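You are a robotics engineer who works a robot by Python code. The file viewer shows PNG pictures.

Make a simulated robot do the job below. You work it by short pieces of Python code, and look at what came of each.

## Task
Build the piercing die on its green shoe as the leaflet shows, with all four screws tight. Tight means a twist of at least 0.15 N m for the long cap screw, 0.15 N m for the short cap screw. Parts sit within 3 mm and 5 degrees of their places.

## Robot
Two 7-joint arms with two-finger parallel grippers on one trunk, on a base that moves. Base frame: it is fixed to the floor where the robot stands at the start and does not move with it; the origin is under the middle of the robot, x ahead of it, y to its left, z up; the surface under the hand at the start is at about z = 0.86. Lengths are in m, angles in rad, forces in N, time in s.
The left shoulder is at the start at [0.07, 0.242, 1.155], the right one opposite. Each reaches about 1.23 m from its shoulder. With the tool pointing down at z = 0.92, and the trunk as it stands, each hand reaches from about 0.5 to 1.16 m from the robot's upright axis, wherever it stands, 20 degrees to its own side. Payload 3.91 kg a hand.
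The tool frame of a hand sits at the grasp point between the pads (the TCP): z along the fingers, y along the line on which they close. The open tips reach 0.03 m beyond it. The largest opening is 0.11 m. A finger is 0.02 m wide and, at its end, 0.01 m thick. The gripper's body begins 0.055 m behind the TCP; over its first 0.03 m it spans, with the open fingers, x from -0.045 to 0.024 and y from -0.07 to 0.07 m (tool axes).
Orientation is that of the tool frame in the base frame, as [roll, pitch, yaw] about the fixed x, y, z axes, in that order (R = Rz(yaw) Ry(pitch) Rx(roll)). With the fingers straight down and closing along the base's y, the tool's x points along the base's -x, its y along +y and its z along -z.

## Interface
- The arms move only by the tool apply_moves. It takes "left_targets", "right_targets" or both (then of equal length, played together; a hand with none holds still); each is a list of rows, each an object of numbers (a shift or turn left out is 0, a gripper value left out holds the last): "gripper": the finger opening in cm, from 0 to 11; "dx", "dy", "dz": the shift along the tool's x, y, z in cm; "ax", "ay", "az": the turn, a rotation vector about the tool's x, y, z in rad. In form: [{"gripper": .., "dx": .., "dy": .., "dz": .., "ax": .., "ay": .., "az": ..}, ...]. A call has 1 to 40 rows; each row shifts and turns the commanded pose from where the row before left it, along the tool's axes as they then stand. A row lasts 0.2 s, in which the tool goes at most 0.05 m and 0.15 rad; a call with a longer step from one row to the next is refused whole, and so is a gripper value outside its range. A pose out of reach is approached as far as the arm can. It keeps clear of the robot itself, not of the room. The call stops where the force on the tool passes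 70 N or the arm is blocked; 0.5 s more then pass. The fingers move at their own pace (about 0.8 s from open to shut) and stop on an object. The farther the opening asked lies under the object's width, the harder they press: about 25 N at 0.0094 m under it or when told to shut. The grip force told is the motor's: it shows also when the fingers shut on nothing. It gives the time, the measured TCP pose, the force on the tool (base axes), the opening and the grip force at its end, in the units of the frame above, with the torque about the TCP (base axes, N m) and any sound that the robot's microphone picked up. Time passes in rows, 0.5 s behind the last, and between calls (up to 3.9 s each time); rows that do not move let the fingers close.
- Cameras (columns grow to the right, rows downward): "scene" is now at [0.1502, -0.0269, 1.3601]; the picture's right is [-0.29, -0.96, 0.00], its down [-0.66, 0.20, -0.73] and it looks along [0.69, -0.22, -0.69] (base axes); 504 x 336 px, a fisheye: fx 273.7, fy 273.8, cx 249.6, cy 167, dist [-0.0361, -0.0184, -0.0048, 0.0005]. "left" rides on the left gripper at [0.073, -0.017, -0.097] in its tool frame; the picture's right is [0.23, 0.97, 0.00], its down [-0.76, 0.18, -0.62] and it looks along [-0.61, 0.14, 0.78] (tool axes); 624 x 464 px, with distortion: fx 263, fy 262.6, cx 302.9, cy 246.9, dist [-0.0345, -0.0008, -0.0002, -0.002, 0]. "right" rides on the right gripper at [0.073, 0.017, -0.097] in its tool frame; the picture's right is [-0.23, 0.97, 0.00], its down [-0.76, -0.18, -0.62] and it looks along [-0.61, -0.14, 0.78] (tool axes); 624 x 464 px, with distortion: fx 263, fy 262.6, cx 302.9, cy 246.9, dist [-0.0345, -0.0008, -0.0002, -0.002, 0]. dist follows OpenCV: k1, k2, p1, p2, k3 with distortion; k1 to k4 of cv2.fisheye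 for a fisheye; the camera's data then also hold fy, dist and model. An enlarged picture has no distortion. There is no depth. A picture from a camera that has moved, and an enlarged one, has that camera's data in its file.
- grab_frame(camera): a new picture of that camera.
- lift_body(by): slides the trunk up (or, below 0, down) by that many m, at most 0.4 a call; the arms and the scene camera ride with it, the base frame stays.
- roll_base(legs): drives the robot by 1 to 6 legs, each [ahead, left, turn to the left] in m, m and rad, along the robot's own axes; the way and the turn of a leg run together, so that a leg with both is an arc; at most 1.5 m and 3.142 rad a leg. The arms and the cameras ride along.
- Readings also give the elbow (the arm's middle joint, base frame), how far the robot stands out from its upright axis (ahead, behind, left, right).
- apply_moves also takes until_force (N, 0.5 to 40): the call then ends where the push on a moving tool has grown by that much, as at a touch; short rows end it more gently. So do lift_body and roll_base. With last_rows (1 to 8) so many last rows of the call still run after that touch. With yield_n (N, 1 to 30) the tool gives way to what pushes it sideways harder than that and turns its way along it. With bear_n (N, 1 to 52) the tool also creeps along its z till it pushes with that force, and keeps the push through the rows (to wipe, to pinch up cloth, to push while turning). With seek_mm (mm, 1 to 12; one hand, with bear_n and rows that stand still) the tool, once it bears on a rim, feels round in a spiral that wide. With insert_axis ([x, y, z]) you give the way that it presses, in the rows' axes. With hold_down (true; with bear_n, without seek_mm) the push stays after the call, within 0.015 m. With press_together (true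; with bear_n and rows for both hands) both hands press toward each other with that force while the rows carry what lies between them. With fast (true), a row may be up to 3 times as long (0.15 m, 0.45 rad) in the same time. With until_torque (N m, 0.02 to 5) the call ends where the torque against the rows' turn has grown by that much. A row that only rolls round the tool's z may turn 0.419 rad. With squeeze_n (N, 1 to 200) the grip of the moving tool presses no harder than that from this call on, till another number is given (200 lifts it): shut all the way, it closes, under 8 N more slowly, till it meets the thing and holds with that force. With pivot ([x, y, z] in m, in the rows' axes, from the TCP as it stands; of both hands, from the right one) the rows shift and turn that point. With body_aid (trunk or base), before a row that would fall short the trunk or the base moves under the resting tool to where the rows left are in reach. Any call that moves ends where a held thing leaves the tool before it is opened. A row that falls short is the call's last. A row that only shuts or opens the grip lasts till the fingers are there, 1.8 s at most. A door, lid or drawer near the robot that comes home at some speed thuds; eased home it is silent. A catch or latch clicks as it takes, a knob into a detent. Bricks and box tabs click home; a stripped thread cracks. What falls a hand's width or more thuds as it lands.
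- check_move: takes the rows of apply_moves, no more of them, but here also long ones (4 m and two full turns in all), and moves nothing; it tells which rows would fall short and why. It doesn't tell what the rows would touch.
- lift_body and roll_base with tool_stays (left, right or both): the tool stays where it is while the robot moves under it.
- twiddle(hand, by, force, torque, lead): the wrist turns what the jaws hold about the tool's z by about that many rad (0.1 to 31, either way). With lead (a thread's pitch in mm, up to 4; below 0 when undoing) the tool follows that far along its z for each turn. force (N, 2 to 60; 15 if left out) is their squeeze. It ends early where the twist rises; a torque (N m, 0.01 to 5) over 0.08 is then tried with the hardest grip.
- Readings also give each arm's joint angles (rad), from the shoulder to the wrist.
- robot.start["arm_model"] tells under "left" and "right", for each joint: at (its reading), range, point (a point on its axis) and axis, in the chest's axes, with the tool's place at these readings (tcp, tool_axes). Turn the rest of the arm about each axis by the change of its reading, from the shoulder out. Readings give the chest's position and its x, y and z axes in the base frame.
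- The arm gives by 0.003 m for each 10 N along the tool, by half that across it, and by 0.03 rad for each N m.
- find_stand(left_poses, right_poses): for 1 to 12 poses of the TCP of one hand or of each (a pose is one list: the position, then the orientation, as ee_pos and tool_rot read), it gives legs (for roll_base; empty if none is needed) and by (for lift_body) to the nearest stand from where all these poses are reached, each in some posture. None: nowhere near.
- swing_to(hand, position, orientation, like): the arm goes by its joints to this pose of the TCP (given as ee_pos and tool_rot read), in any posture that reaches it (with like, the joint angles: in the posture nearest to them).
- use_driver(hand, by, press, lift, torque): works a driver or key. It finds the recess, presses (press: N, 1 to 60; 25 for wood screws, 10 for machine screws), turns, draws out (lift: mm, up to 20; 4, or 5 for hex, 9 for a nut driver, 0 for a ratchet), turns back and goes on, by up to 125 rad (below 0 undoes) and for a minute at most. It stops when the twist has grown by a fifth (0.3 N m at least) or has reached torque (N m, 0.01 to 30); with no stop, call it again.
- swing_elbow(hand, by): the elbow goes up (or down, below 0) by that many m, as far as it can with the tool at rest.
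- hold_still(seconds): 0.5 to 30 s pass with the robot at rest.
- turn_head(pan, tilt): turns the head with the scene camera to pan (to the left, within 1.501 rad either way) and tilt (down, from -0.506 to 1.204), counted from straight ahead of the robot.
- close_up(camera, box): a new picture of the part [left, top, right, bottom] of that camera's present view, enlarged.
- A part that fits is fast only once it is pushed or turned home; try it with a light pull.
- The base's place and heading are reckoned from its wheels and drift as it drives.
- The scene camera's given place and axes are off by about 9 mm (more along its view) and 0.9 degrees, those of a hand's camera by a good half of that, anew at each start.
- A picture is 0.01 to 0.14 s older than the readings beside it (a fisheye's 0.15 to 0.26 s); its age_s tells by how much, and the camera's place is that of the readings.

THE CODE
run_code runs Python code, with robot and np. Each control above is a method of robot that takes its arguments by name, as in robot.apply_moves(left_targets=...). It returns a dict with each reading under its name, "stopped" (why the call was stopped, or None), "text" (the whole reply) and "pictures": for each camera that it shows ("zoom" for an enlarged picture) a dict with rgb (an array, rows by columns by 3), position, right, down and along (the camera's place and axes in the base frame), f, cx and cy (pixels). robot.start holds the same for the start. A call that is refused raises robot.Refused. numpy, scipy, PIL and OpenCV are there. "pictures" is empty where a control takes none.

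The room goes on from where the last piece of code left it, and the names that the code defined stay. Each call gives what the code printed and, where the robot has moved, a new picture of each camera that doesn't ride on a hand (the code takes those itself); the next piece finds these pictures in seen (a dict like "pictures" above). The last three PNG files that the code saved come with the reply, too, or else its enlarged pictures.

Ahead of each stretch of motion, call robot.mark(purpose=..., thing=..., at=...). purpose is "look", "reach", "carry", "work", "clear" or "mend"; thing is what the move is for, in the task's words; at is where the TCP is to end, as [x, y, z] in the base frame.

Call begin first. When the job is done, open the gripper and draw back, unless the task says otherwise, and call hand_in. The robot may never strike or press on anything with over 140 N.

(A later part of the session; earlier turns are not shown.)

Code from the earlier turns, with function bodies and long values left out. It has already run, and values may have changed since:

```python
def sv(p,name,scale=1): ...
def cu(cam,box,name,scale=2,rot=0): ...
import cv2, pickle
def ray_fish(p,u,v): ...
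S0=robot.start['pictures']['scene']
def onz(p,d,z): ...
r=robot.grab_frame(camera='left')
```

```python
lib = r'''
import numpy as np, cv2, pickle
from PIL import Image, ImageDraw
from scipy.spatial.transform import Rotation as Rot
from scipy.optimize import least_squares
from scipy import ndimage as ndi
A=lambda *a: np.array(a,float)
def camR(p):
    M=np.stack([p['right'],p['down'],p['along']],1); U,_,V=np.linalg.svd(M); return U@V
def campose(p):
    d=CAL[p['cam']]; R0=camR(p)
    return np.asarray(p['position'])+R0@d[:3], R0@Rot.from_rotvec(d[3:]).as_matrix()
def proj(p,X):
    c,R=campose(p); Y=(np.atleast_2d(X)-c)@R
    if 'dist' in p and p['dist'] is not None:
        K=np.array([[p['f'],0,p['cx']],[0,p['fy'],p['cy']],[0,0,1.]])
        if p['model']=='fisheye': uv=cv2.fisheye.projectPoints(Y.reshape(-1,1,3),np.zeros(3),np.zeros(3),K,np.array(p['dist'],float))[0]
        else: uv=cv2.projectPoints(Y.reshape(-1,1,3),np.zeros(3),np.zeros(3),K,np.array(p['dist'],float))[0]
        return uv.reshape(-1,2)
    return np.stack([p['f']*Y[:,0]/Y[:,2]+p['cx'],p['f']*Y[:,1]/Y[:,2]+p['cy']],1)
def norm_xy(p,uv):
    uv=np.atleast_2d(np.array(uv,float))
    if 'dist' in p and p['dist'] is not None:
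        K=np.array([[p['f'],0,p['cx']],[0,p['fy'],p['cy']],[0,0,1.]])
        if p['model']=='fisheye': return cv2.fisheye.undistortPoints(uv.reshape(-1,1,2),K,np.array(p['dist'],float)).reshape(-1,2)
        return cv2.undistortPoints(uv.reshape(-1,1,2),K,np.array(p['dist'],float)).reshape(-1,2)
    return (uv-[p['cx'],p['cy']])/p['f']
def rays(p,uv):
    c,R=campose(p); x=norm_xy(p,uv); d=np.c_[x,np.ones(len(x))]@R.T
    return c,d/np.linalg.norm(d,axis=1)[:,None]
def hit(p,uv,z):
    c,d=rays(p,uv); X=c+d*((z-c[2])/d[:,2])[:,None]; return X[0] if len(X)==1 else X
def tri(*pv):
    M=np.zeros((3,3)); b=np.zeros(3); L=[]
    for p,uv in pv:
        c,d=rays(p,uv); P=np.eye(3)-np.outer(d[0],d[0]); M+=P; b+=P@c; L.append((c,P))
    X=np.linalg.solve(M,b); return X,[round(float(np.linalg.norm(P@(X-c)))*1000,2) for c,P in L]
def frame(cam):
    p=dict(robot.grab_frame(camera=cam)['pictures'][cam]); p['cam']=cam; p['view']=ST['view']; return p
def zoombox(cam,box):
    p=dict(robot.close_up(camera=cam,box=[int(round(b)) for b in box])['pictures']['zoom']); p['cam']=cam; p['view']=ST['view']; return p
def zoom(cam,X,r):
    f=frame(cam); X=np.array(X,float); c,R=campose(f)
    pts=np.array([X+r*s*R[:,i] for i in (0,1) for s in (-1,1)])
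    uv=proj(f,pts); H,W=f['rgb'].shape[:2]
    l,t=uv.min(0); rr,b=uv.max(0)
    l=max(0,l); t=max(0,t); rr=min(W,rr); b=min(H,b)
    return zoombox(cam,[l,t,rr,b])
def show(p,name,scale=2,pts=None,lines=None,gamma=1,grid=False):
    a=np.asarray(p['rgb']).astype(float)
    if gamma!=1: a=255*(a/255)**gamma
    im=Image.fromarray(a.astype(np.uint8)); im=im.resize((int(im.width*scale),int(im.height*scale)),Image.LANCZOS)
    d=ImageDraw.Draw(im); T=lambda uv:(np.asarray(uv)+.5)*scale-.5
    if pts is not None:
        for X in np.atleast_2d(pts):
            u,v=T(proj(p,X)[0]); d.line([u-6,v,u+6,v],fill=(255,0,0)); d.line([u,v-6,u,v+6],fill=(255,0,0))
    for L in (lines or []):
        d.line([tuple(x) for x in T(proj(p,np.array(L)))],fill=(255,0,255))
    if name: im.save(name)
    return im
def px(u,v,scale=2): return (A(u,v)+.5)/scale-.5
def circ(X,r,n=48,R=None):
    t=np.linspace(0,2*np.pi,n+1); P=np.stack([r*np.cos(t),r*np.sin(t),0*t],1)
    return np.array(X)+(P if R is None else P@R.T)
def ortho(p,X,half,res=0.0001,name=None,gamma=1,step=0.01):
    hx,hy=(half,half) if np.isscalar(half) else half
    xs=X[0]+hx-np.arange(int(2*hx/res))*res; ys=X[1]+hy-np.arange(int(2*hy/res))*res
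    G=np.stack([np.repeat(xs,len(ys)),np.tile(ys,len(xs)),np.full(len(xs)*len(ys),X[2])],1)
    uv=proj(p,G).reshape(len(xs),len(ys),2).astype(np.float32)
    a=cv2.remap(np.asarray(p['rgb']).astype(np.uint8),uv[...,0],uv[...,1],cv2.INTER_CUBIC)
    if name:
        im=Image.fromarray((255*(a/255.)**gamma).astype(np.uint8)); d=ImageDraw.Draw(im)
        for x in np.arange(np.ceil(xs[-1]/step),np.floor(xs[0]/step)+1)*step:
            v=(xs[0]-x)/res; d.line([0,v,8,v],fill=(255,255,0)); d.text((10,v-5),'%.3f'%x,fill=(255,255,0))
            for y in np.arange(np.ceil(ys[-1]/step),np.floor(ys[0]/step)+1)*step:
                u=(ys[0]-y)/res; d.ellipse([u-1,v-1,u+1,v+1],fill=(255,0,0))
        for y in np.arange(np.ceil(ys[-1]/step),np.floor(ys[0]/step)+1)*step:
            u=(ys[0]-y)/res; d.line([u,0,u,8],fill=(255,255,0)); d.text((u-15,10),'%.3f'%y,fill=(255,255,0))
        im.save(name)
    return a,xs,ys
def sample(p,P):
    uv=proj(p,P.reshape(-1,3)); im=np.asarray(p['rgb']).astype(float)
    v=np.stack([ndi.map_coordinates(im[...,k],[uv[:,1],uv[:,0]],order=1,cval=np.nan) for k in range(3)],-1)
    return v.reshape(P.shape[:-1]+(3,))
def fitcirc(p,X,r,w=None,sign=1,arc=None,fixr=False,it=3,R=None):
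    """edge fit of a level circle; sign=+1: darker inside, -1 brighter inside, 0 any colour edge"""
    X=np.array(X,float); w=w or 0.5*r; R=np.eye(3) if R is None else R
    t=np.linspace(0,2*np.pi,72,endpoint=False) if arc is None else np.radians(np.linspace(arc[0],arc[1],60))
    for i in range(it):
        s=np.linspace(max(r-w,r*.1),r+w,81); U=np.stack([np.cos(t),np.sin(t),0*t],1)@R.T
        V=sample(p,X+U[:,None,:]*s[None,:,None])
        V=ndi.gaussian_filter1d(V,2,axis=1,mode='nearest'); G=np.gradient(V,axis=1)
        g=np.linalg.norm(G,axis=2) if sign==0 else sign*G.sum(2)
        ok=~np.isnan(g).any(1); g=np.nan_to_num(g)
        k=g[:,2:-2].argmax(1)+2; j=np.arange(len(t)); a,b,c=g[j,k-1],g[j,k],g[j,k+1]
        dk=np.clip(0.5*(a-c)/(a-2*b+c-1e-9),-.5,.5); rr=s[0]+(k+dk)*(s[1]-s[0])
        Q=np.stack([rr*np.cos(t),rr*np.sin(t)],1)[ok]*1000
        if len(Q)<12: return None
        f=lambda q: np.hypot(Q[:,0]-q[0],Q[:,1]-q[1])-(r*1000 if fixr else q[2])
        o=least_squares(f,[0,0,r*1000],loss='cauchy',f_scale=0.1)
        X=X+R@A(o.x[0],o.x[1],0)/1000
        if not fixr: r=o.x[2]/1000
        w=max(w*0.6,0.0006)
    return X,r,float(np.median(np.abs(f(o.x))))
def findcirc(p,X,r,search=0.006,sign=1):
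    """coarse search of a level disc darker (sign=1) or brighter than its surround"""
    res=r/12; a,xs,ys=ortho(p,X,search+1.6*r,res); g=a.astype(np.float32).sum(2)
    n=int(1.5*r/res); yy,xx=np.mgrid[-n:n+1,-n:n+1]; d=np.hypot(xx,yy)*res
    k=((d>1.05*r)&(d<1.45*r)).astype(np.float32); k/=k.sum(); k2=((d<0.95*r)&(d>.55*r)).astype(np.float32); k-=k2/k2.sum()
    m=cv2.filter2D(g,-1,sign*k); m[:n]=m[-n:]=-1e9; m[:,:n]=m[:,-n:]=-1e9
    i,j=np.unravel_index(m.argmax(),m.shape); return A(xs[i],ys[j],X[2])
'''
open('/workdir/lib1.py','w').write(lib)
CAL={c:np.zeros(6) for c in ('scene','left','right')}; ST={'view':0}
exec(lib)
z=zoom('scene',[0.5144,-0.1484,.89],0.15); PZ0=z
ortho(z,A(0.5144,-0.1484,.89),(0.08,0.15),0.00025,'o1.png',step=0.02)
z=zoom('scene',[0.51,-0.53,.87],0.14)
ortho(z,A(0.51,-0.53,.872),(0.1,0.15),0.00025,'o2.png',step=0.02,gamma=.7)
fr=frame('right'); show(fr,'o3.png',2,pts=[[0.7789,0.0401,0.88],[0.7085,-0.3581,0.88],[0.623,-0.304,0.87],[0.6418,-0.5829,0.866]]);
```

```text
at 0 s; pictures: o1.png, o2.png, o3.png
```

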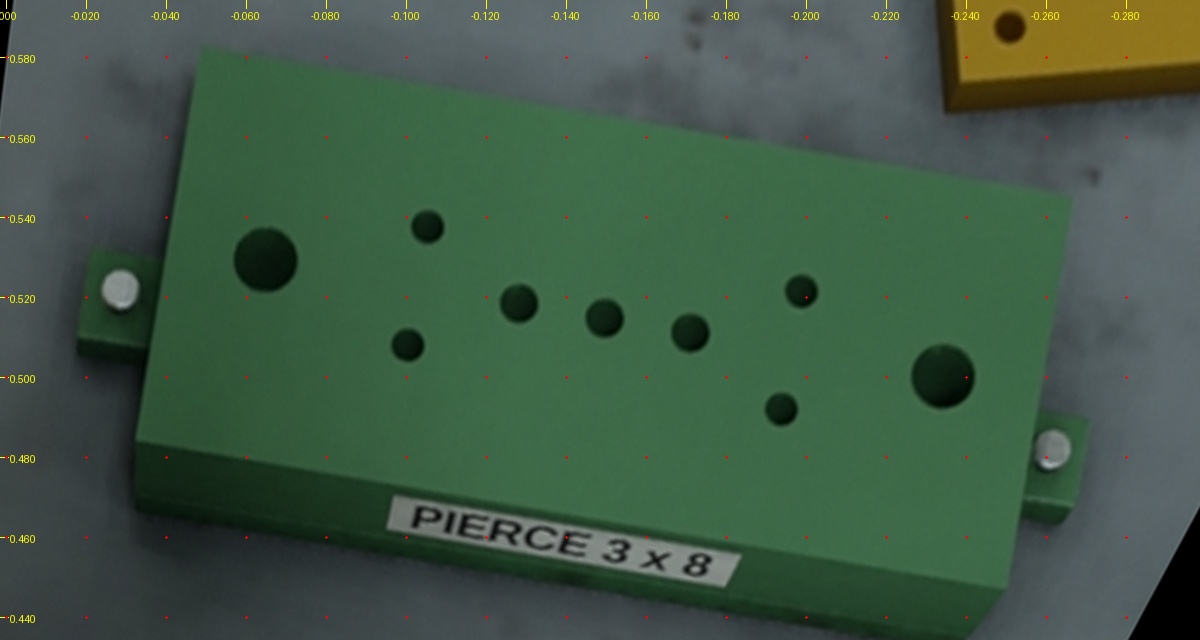

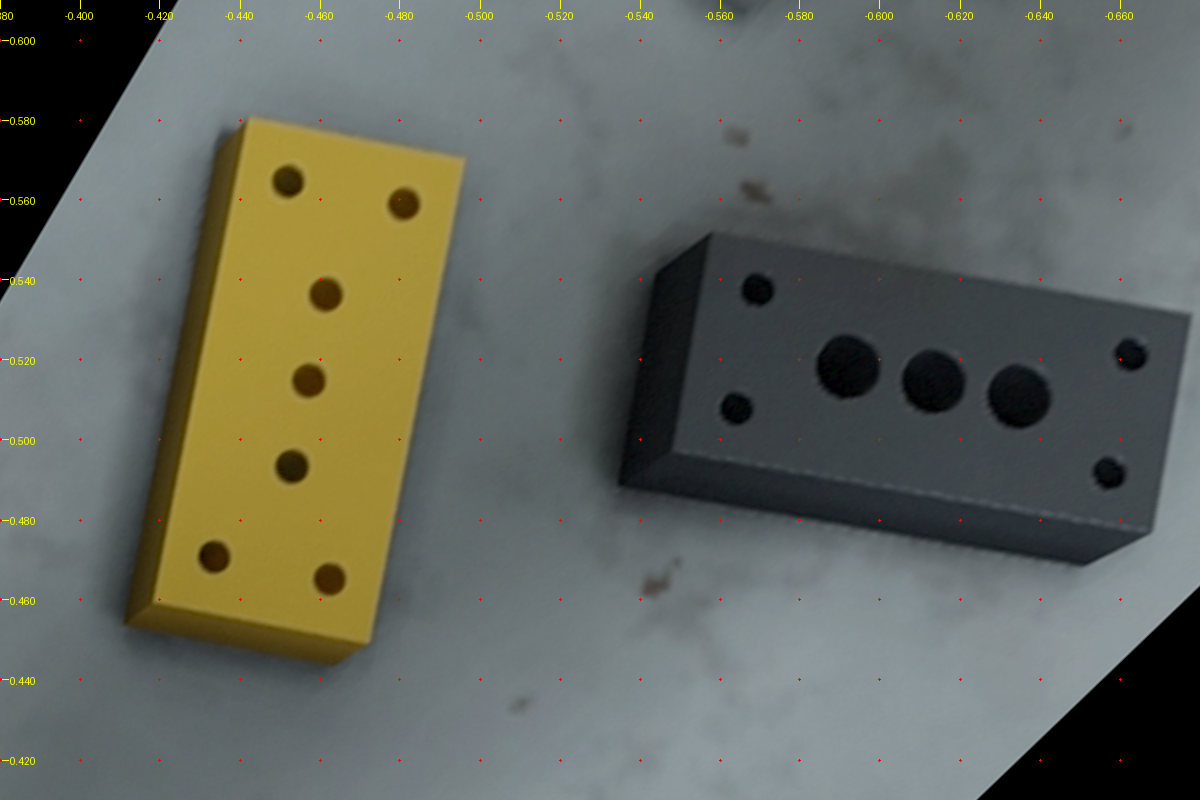

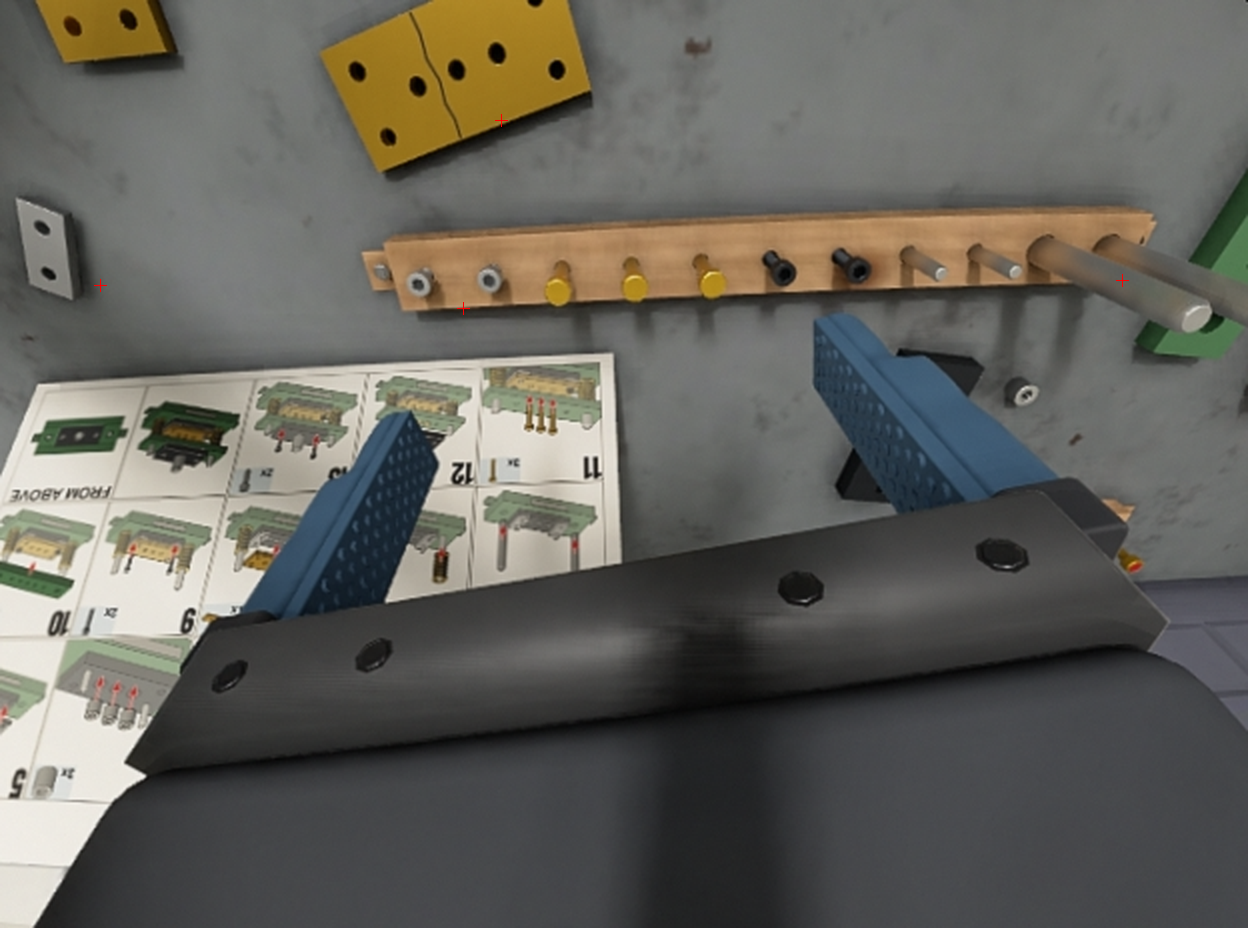

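```python
lib2=r'''
def addobs(p,name,X=None,uv=None,w=1.0):
    if uv is None: uv=proj(p,X)[0]
    global OBS
    OBS[:]=[o for o in OBS if not(o['cam']==p['cam'] and o['view']==p['view'] and o['name']==name)]
    OBS.append(dict(cam=p['cam'],view=p['view'],pos=np.array(p['position']),R=camR(p),name=name,xy=norm_xy(p,uv)[0],w=w))
    if name not in PT and X is not None: PT[name]=np.array(X,float)
def tile(ims,name,cols=4,sz=300):
    rows=(len(ims)+cols-1)//cols; T=Image.new('RGB',(min(cols,len(ims))*sz,rows*sz))
    for i,im in enumerate(ims): T.paste(im.resize((sz,sz),Image.LANCZOS),((i%cols)*sz,(i//cols)*sz))
    T.save(name)
def crop(p,X,r,circs=(),label='',gamma=.8,sz=300):
    c,R=campose(p); uv=proj(p,X)[0]; h=np.linalg.norm(proj(p,np.array(X)+r*R[:,0])[0]-uv)
    s=sz/(2*h); M=np.array([[s,0,sz/2-s*uv[0]],[0,s,sz/2-s*uv[1]]])
    a=cv2.warpAffine(np.asarray(p['rgb']).astype(np.uint8),M,(sz,sz),flags=cv2.INTER_CUBIC)
    im=Image.fromarray((255*(a/255.)**gamma).astype(np.uint8)); d=ImageDraw.Draw(im)
    for C in circs:
        for u,v in proj(p,C)*s+M[:,2]: d.ellipse([u-.6,v-.6,u+.6,v+.6],fill=(255,0,0))
    d.text((3,3),label,fill=(255,255,0)); return im
def meas(cam,name,X,r,sign=1,search=0.004,p=None,add=True,arc=None,fixr=False,w=None,wt=1.0):
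    p=p or zoom(cam,X,max(0.02,2.5*r+search))
    X1=findcirc(p,np.array(X,float),r,search,sign or 1) if search else np.array(X,float)
    o=fitcirc(p,X1,r,sign=sign,arc=arc,fixr=fixr,w=w)
    if o is None: print(name,'no fit'); return None
    X2,r2,e=o
    IMS.append(crop(p,X2,2.2*r,[circ(X2,r2,24)],'%s %s'%(cam,name)))
    print('%-6s %-8s'%(cam,name),X2,'d=%.2f e=%.3f'%(r2*2000,e), 'vs PT',((X2-PT[name])*1000).round(2) if name in PT else '')
    if add: addobs(p,name,X2,w=wt)
    return X2
'''
open('/workdir/lib2.py','w').write(lib2); exec(lib2)
OBS=[]; PT={}; IMS=[]
fs=frame('scene'); fr=frame('right'); fl=frame('left')
# right camera
for n,(u,v,z,r,s) in dict(ck1=(357,71,.87,.0042,1),ck2=(388,136,.87,.0042,1),ck3=(417,86,.87,.0042,1),ck4=(457,70,.87,.0042,1),ck5=(497,53,.87,.0042,1),ck6=(557,70,.87,.0042,1),
    st1=(72,26,.87,.0042,1),st2=(128,20,.87,.0042,1),sR1=(42,227,.866,.0042,1),sR2=(48,273,.866,.0042,1),
    hS2=(419,284,.90,.0033,1),hS1=(490,279,.90,.0033,1),bu1=(1022,394,.875,.004,1)).items():
    meas('right',n,hit(fr,px(u,v),z),r,s,search=0.002)
tile(IMS,'t1.png',5,240); IMS=[]
show(fs,'o1.png',3); show(fl,'o2.png',2);
```

```text
right  ck1      [ 0.5863 -0.3668  0.87  ] d=8.44 e=0.016 vs PT 
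right  ck2      [ 0.616  -0.3646  0.87  ] d=8.42 e=0.015 vs PT 
right  ck3      [ 0.5994 -0.3399  0.87  ] d=8.84 e=0.016 vs PT 
right  ck4      [ 0.5979 -0.3182  0.87  ] d=8.84 e=0.014 vs PT 
right  ck5      [ 0.5963 -0.2964  0.87  ] d=8.81 e=0.014 vs PT 
right  ck6      [ 0.6094 -0.2697  0.87  ] d=8.41 e=0.015 vs PT 
right  st1      [ 0.5316 -0.4953  0.87  ] d=8.50 e=0.024 vs PT 
right  st2      [ 0.5377 -0.4659  0.87  ] d=8.49 e=0.020 vs PT 
right  sR1      [ 0.6041 -0.5921  0.866 ] d=8.76 e=0.051 vs PT 
right  sR2      [ 0.6274 -0.6108  0.866 ] d=8.71 e=0.050 vs PT 
right  hS2      [ 0.6849 -0.3702  0.9   ] d=6.18 e=0.087 vs PT 
right  hS1      [ 0.6921 -0.3307  0.9   ] d=6.24 e=0.097 vs PT 
right  bu1      [0.8549 0.0036 0.875 ] d=8.20 e=0.047 vs PT
at 0 s; pictures: t1.png, o1.png, o2.png
```

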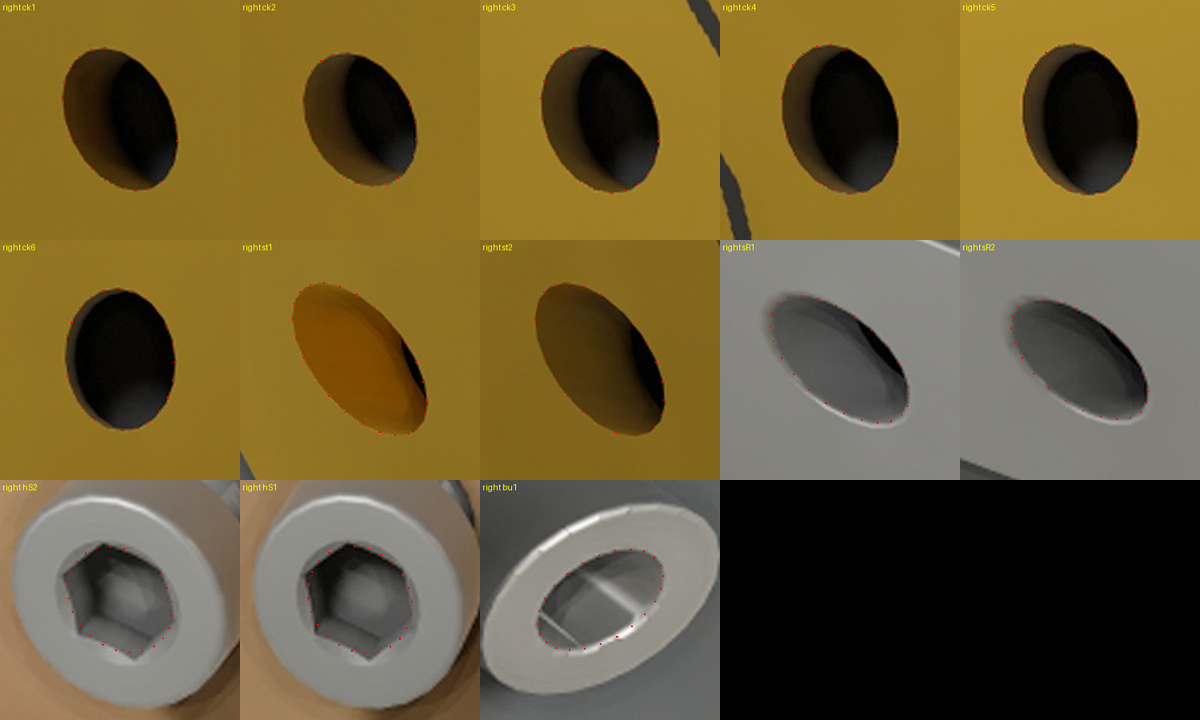

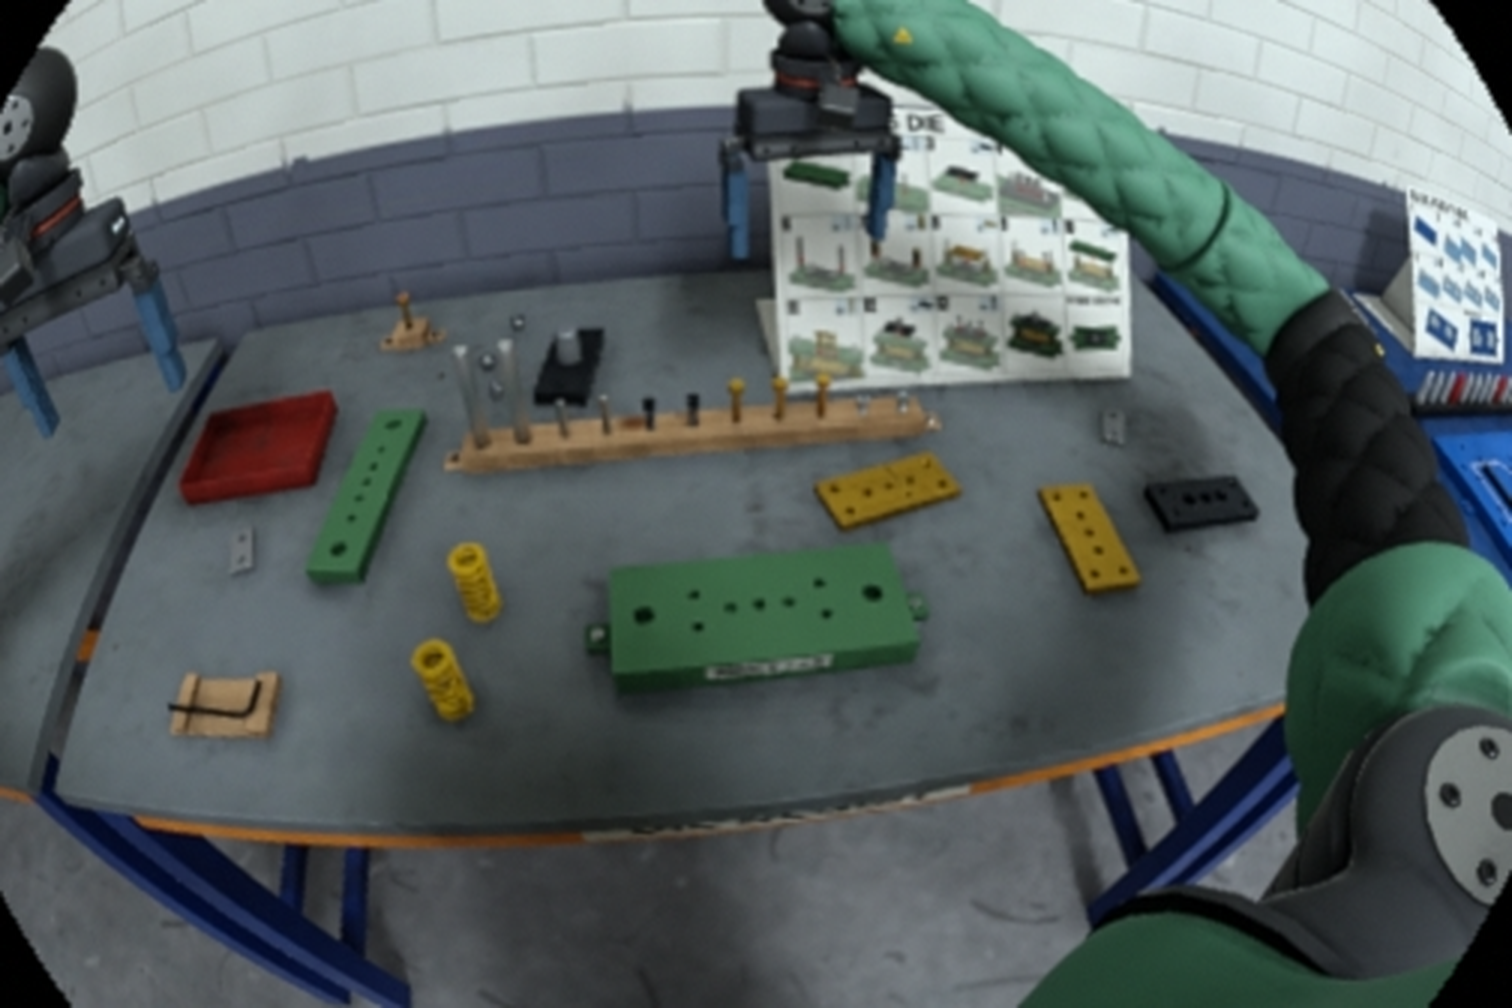

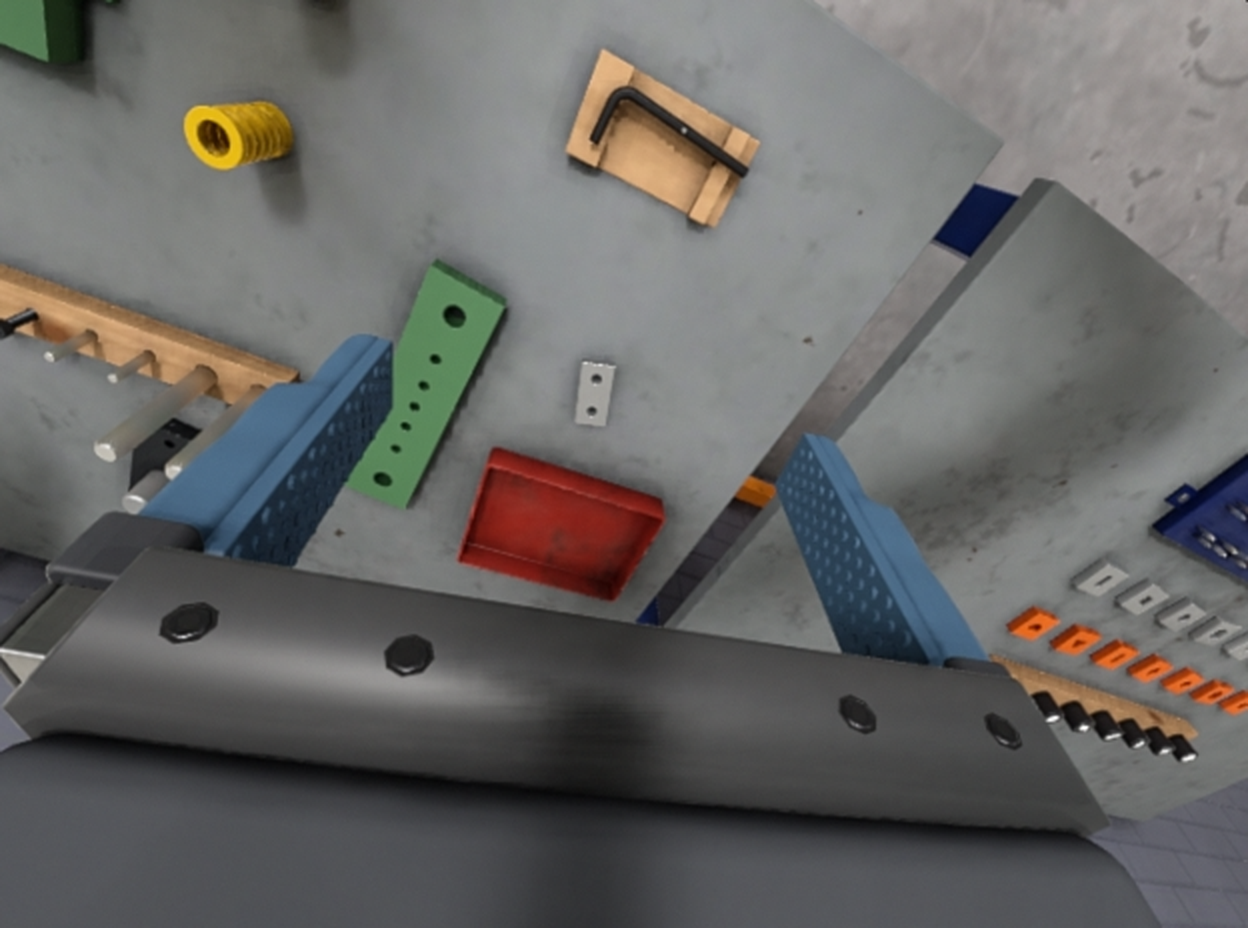

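```python
for n,(u,v,z,r,s) in dict(ck1=(941,483,.87,.0042,1),ck2=(926,463,.87,.0042,1),ck3=(910,480,.87,.0042,1),ck4=(889,486,.87,.0042,1),ck5=(867,493,.87,.0042,1),ck6=(835,489,.87,.0042,1),ck7=(848,512,.87,.0042,1),
    st1=(1084,495,.87,.0042,1),st2=(1057,497,.87,.0042,1),st3=(1080,515,.87,.0042,1),st4=(1089,532,.87,.0042,1),st5=(1098,550,.87,.0042,1),st6=(1123,571,.87,.0042,1),st7=(1094,574,.87,.0042,1),
    sR1=(1114,434,.866,.0042,1),sR2=(1113,419,.866,.0042,1),sL1=(240,560,.866,.0042,1),sL2=(243,540,.866,.0042,1),
    tp1=(339,549,.876,.008,1),tp2=(352,518,.876,.0042,1),tp3=(361,498,.876,.0042,1),tp4=(367,482,.876,.0042,1),tp5=(374,467,.876,.0042,1),tp6=(382,450,.876,.0042,1),tp7=(395,425,.876,.008,1),
    shPL=(644,615,.89,.008,1),shPR=(872,593,.89,.008,1),shBL=(694,595,.89,.0042,1),shFL=(698,627,.89,.0042,1),shBR=(819,583,.89,.0042,1),shFR=(826,614,.89,.0042,1),shC1=(731,607,.89,.005,1),shC2=(759,604,.89,.005,1),shC3=(788,602,.89,.005,1),
    spr1=(467,556,.915,.0085,1),spr2=(433,657,.915,.0085,1)).items():
    meas('scene',n,hit(fs,px(u,v,3),z),r,s,search=0.004)
tile(IMS,'t1.png',8,160); IMS=[]
for n,(u,v,z,r,s) in dict(sL1=(596,379,.866,.0042,1),sL2=(591,411,.866,.0042,1),tp1=(454,316,.876,.008,1),tp2=(435,359,.876,.0042,1),tp3=(424,386,.876,.0042,1),tp4=(414,407,.876,.0042,1),tp5=(406,426,.876,.0042,1),tp6=(396,449,.876,.0042,1),tp7=(382,479,.876,.008,1),spr1=(213,137,.915,.0085,1)).items():
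    meas('left',n,hit(fl,px(u,v),z),r,s,search=0.003)
meas('right','tp7',hit(fr,px(1208,320),.876),.008,1,search=0.003,add=False)
tile(IMS,'t2.png',6,200); IMS=[]
```

```text
scene  ck1      [ 0.6141 -0.355   0.87  ] d=8.29 e=0.065 vs PT [27.77 11.72  0.  ]
scene  ck2      [ 0.6441 -0.3528  0.87  ] d=8.30 e=0.077 vs PT [28.13 11.75  0.  ]
scene  ck3      [ 0.627  -0.3283  0.87  ] d=8.66 e=0.085 vs PT [27.64 11.64  0.  ]
scene  ck4      [ 0.6252 -0.3065  0.87  ] d=8.72 e=0.080 vs PT [27.27 11.63  0.  ]
scene  ck5      [ 0.6233 -0.2847  0.87  ] d=8.70 e=0.068 vs PT [27.   11.71  0.  ]
scene  ck6      [ 0.6363 -0.2579  0.87  ] d=8.33 e=0.070 vs PT [26.92 11.83  0.  ]
scene  ck7      [ 0.6062 -0.2602  0.87  ] d=8.34 e=0.063 vs PT 
scene  st1      [ 0.5607 -0.4828  0.87  ] d=8.28 e=0.073 vs PT [29.08 12.56  0.  ]
scene  st2      [ 0.5663 -0.4536  0.87  ] d=8.30 e=0.084 vs PT [28.58 12.34  0.  ]
scene  st3      [ 0.5379 -0.4632  0.87  ] d=8.61 e=0.075 vs PT 
scene  st4      [ 0.5163 -0.4589  0.87  ] d=8.64 e=0.063 vs PT 
scene  st5      [ 0.4947 -0.4547  0.87  ] d=8.70 e=0.070 vs PT 
scene  st6      [ 0.4664 -0.4642  0.87  ] d=8.27 e=0.081 vs PT 
scene  st7      [ 0.4721 -0.4351  0.87  ] d=8.28 e=0.083 vs PT 
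scene  sR1      [ 0.6366 -0.579   0.866 ] d=8.36 e=0.087 vs PT [32.53 13.06 -0.  ]
scene  sR2      [ 0.6603 -0.5978  0.866 ] d=8.44 e=0.105 vs PT [32.96 13.06  0.  ]
scene  sL1      [0.7116 0.3016 0.866 ] d=8.67 e=0.101 vs PT 
scene  sL2      [0.7419 0.3056 0.866 ] d=8.58 e=0.176 vs PT 
scene  tp1      [0.6846 0.1879 0.876 ] d=16.67 e=0.057 vs PT 
scene  tp2      [0.7226 0.177  0.876 ] d=8.55 e=0.102 vs PT 
scene  tp3      [0.7479 0.1698 0.876 ] d=8.64 e=0.107 vs PT 
scene  tp4      [0.7695 0.1636 0.876 ] d=8.66 e=0.090 vs PT 
scene  tp5      [0.791  0.1575 0.876 ] d=8.68 e=0.083 vs PT 
scene  tp6      [0.8165 0.1501 0.876 ] d=8.59 e=0.096 vs PT 
scene  tp7      [0.8547 0.1392 0.876 ] d=16.74 e=0.094 vs PT 
scene  shPL     [ 0.5295 -0.0647  0.89  ] d=16.12 e=0.048 vs PT 
scene  shPR     [ 0.5004 -0.234   0.89  ] d=16.05 e=0.040 vs PT 
scene  shBL     [ 0.5377 -0.1052  0.89  ] d=8.30 e=0.071 vs PT 
scene  shFL     [ 0.5082 -0.1002  0.89  ] d=8.28 e=0.047 vs PT 
scene  shBR     [ 0.5217 -0.1986  0.89  ] d=8.26 e=0.069 vs PT 
scene  shFR     [ 0.4922 -0.1936  0.89  ] d=8.29 e=0.061 vs PT 
scene  shC1     [ 0.5186 -0.1281  0.89  ] d=9.65 e=0.043 vs PT 
scene  shC2     [ 0.5149 -0.1495  0.89  ] d=9.66 e=0.055 vs PT 
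scene  shC3     [ 0.5112 -0.1708  0.89  ] d=9.71 e=0.050 vs PT 
scene  spr1     [0.6012 0.059  0.915 ] d=17.51 e=0.104 vs PT 
scene  spr2     [0.5117 0.0909 0.915 ] d=17.37 e=0.076 vs PT 
left   sL1      [0.6983 0.2886 0.866 ] d=8.77 e=0.021 vs PT [-13.3  -13.03   0.  ]
left   sL2      [0.7283 0.2913 0.866 ] d=8.74 e=0.032 vs PT [-13.54 -14.29  -0.  ]
left   tp1      [0.6681 0.1758 0.876 ] d=16.83 e=0.036 vs PT [-16.55 -12.05   0.  ]
left   tp2      [0.7053 0.1635 0.876 ] d=8.75 e=0.034 vs PT [-17.29 -13.59   0.  ]
left   tp3      [0.7301 0.1552 0.876 ] d=8.72 e=0.031 vs PT [-17.83 -14.59   0.  ]
left   tp4      [0.7511 0.1482 0.876 ] d=8.73 e=0.038 vs PT [-18.38 -15.4    0.  ]
left   tp5      [0.7721 0.1413 0.876 ] d=8.70 e=0.038 vs PT [-18.93 -16.26   0.  ]
left   tp6      [0.7969 0.133  0.876 ] d=8.69 e=0.046 vs PT [-19.55 -17.14   0.  ]
left   tp7      [0.8341 0.1206 0.876 ] d=16.75 e=0.044 vs PT [-20.55 -18.58  -0.  ]
left   spr1     [0.5795 0.0472 0.915 ] d=17.74 e=0.031 vs PT [-21.61 -11.82   0.  ]
right  tp7      [0.8227 0.1167 0.876 ] d=16.08 e=0.172 vs PT [-31.97 -22.55   0.  ]
at 0 s; pictures: t1.png, t2.png
```

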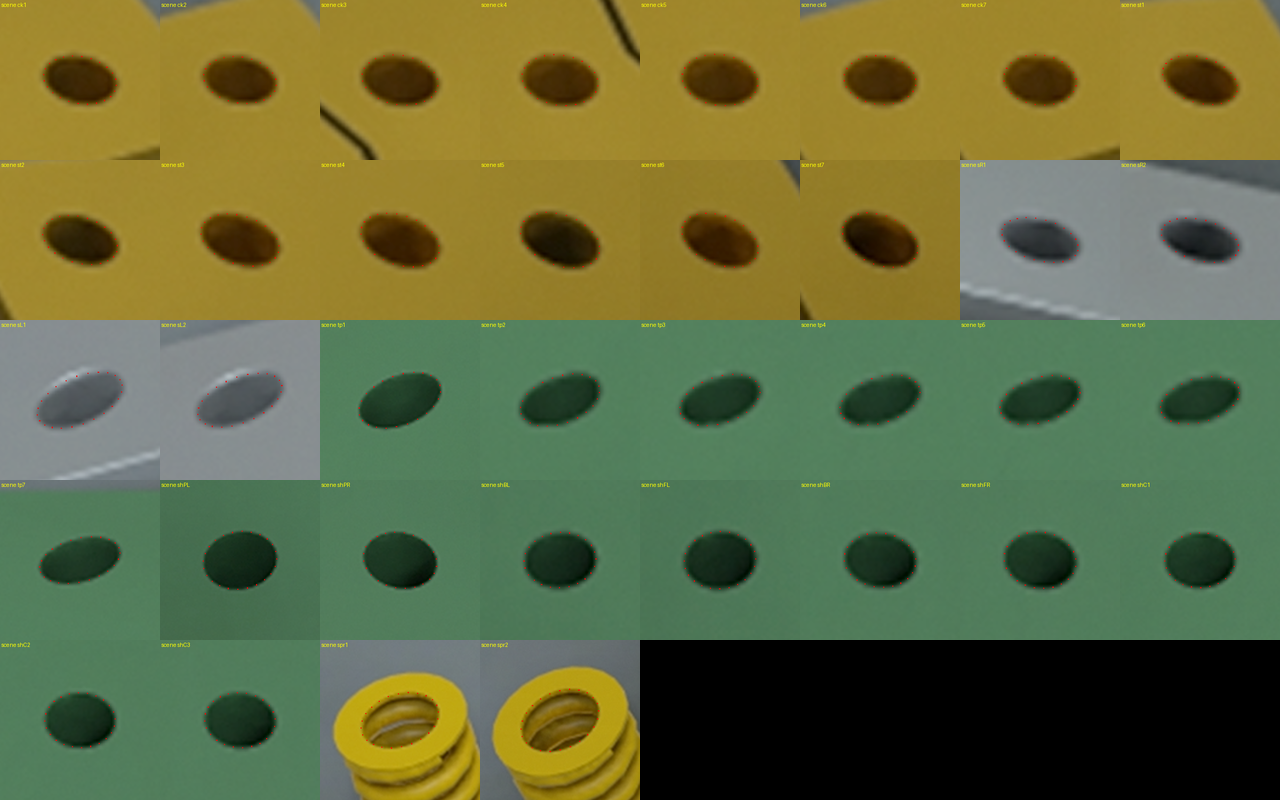

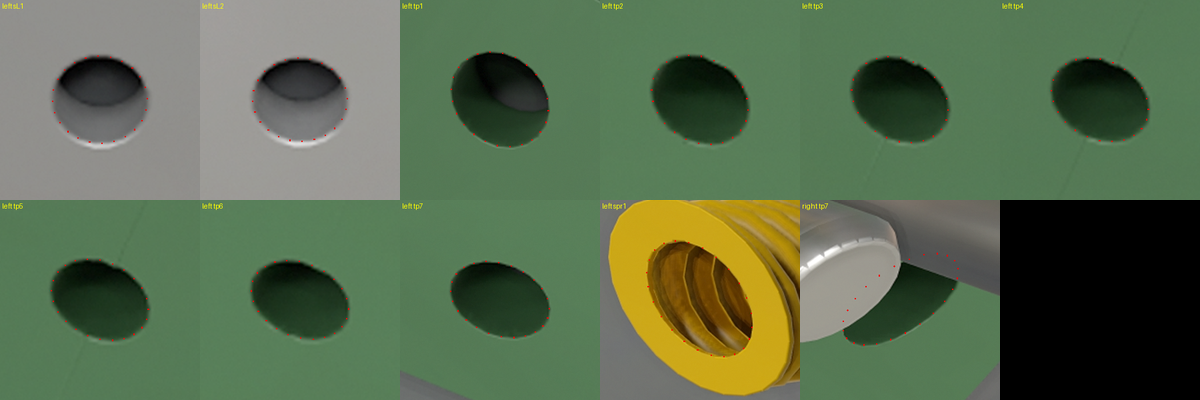

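```python
lib3=r'''
def BA(verbose=True):
    cams=['scene','left','right']
    names=sorted({o['name'] for o in OBS})
    grp=lambda n: next((g for g,f in ZG.items() if f(n)),None)
    gz=sorted({grp(n) for n in names if grp(n)})
    idx={}; x0=[*np.concatenate([CAL[c] for c in cams])]
    zi={}
    for g in gz: zi[g]=len(x0); x0.append(np.mean([PT[n][2] for n in names if grp(n)==g]))
    for n in names:
        i=len(x0); x0+=list(PT[n][:2])
        if grp(n): idx[n]=[i,i+1,zi[grp(n)]]
        else: idx[n]=[i,i+1,i+2]; x0.append(PT[n][2])
    views=sorted({(o['cam'],o['view']) for o in OBS}); vi={}
    for v in views: vi[v]=len(x0); x0+=[0]*6
    x0=np.array(x0,float)
    I=np.array([idx[o['name']] for o in OBS]); ci=np.array([cams.index(o['cam']) for o in OBS]); VI=np.array([vi[(o['cam'],o['view'])] for o in OBS])
    P0=np.array([o['pos'] for o in OBS]); R0=np.array([o['R'] for o in OBS]); XY=np.array([o['xy'] for o in OBS])
    W=np.array([o['w'] for o in OBS])/np.where(ci==0,0.0003,0.0003)
    D0=np.c_[XY,np.ones(len(XY))]; D0/=np.linalg.norm(D0,axis=1)[:,None]
    sig=np.concatenate([[.007,.007,.009,.012,.012,.012],[.004,.004,.005,.007,.007,.007]*2])
    vs=np.concatenate([VSIG[v[0]] for v in views]); v0=min(vi.values())
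    z0={n:PT[n][2] for n in names}
    def res(x,full=False):
        d=x[:18].reshape(3,6)[ci]+x[VI[:,None]+np.arange(6)]
        c=P0+np.einsum('nij,nj->ni',R0,d[:,:3]); R=R0@Rot.from_rotvec(d[:,3:]).as_matrix()
        Y=np.einsum('nji,nj->ni',R,x[I]-c); dist=np.linalg.norm(Y,axis=1); E=Y/dist[:,None]-D0
        if full: return np.linalg.norm(E,axis=1)*dist*1000
        e=(E*W[:,None]).ravel(); e=np.sign(e)*np.sqrt(2*4*(np.sqrt(1+e*e/4)-1))
        ex=[(np.linalg.norm(x[idx[a]]-x[idx[b]])-L)/s for a,b,L,s in DIST if a in idx and b in idx]
        ex+=[(x[idx[n][2]]-z)/s for n,z,s in ZPRI if n in idx]
        ex+=[(x[idx[a][2]]-x[idx[b][2]]-dz)/s for a,b,dz,s in ZDIF if a in idx and b in idx]
        ex+=[(x[idx[n][2]]-z0[n])/.05 for n in names]
        for c_,k,val,s in CPRI: ex.append((x[cams.index(c_)*6+k]-val)/s)
        ex+=list(EXTRA(x[:18].reshape(3,6),lambda n:x[idx[n]] if n in idx else None))
        return np.concatenate([e,x[:18]/sig,x[v0:]/vs,ex])
    o=least_squares(res,x0,x_scale=1e-3,method='lm' if len(x0)<700 else 'trf',max_nfev=40*len(x0))
    x=o.x; C=np.linalg.pinv(o.jac.T@o.jac); sd=np.sqrt(np.diag(C))
    for i,c in enumerate(cams): CAL[c]=x[6*i:6*i+6].copy()
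    for n in names: PT[n]=x[idx[n]].copy(); SD[n]=sd[idx[n]]*1000
    for v in views: VD[v]=x[vi[v]:vi[v]+6].copy()
    e=res(x,True)
    if verbose:
        for i,c in enumerate(cams): print(c,'mm',(CAL[c][:3]*1000).round(2),'mrad',(CAL[c][3:]*1000).round(2),'sd',(sd[6*i:6*i+6]*1000).round(2))
        print('cost',round(2*o.cost,1),'n',len(OBS),'rms mm',np.sqrt((e**2).mean()).round(3),'worst',[(OBS[i]['cam'],OBS[i]['view'],OBS[i]['name'],round(e[i],2)) for i in np.argsort(-e)[:5]])
def pp(*pre):
    for n in sorted(PT):
        if any(n.startswith(p) for p in pre): print('%-7s'%n,PT[n],SD.get(n,np.zeros(3)).round(2))
'''
open('/workdir/lib3.py','w').write(lib3); exec(lib3)
SD={}; VD={}; CPRI=[]; EXTRA=lambda d,P:[]
VSIG={'scene':[.0003]*3+[.0005]*3,'left':[.0003]*3+[.0007]*3,'right':[.0003]*3+[.0007]*3}
ZG={'yel':lambda n:n[:2] in('ck','st'),'spc':lambda n:n[:2] in('sR','sL'),'tp':lambda n:n[:2]=='tp','sh':lambda n:n[:2]=='sh','spr':lambda n:n[:3]=='spr','hS':lambda n:n[:2]=='hS','hL':lambda n:n[:2]=='hL','pu':lambda n:n[:2]=='pu','dw':lambda n:n[:2]=='dw','po':lambda n:n[:2]=='po','bu':lambda n:n[:2]=='bu','di':lambda n:n[:2]=='di'}
DIST=[('ck1','ck2',.030,.0003),('st6','st1',.096,.001),('tp2','tp6',.096,.001),('shBL','shBR',.096,.001),('shFL','shFR',.096,.001),('tp1','tp7',.174,.002),('shPL','shPR',.174,.002),('sL1','sL2',.03,.0003)]
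ZPRI=[('sL1',.866,.005)]; ZDIF=[]
BA(); pp('ck1','st1','sL','sR','tp1','sh','spr')
zs=zoom('scene',[0.74,-0.06,.92],.11); show(zs,'o1.png',2)
zr=zoombox('right',[360,90,624,200]); show(zr,'o2.png',2)
zl=zoombox('left',[0,130,150,270]); show(zl,'o3.png',2);
```

```text
scene mm [  1.91   4.18 -13.83] mrad [-12.65  19.31   9.53] sd [3.86 2.8  3.64 2.75 4.57 3.4 ]
left mm [-0.71 -0.47  1.51] mrad [ 3.11  7.34 -8.72] sd [3.17 2.95 3.28 5.02 5.2  4.83]
right mm [0.94 2.46 1.27] mrad [-4.28  0.4   7.54] sd [3.06 2.81 3.18 5.25 4.14 4.91]
cost 13.6 n 59 rms mm 0.029 worst [('scene', 0, 'tp1', np.float64(0.1)), ('scene', 0, 'ck6', np.float64(0.08)), ('scene', 0, 'ck2', np.float64(0.07)), ('scene', 0, 'st2', np.float64(0.07)), ('scene', 0, 'ck3', np.float64(0.06))]
ck1     [ 0.5901 -0.3656  0.868 ] [3.59 3.51 2.89]
sL1     [0.6966 0.2898 0.8655] [3.45 3.48 2.95]
sL2     [0.7264 0.2929 0.8655] [3.49 3.53 2.95]
sR1     [ 0.6068 -0.59    0.8655] [4.17 4.75 2.95]
sR2     [ 0.63   -0.6089  0.8655] [4.28 4.91 2.95]
shBL    [ 0.5209 -0.1132  0.8859] [4.42 2.92 4.07]
shBR    [ 0.5031 -0.2075  0.8859] [4.41 3.08 4.07]
shC1    [ 0.5013 -0.136   0.8859] [4.36 2.95 4.07]
shC2    [ 0.4972 -0.1576  0.8859] [4.35 2.98 4.07]
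shC3    [ 0.4931 -0.1792  0.8859] [4.35 3.03 4.07]
shFL    [ 0.4914 -0.1077  0.8859] [4.31 2.92 4.07]
shFR    [ 0.4736 -0.202   0.8859] [4.29 3.07 4.07]
shPL    [ 0.5134 -0.0721  0.8859] [4.38 2.88 4.07]
shPR    [ 0.4811 -0.2431  0.8859] [4.35 3.18 4.07]
spr1    [0.5806 0.0502 0.9182] [3.36 2.88 2.84]
spr2    [0.4933 0.0839 0.9182] [3.28 2.88 2.84]
st1     [ 0.5346 -0.494   0.868 ] [3.83 4.09 2.89]
tp1     [0.6677 0.1773 0.8759] [3.4  3.14 2.89]
at 0 s; pictures: o1.png, o2.png, o3.png
```

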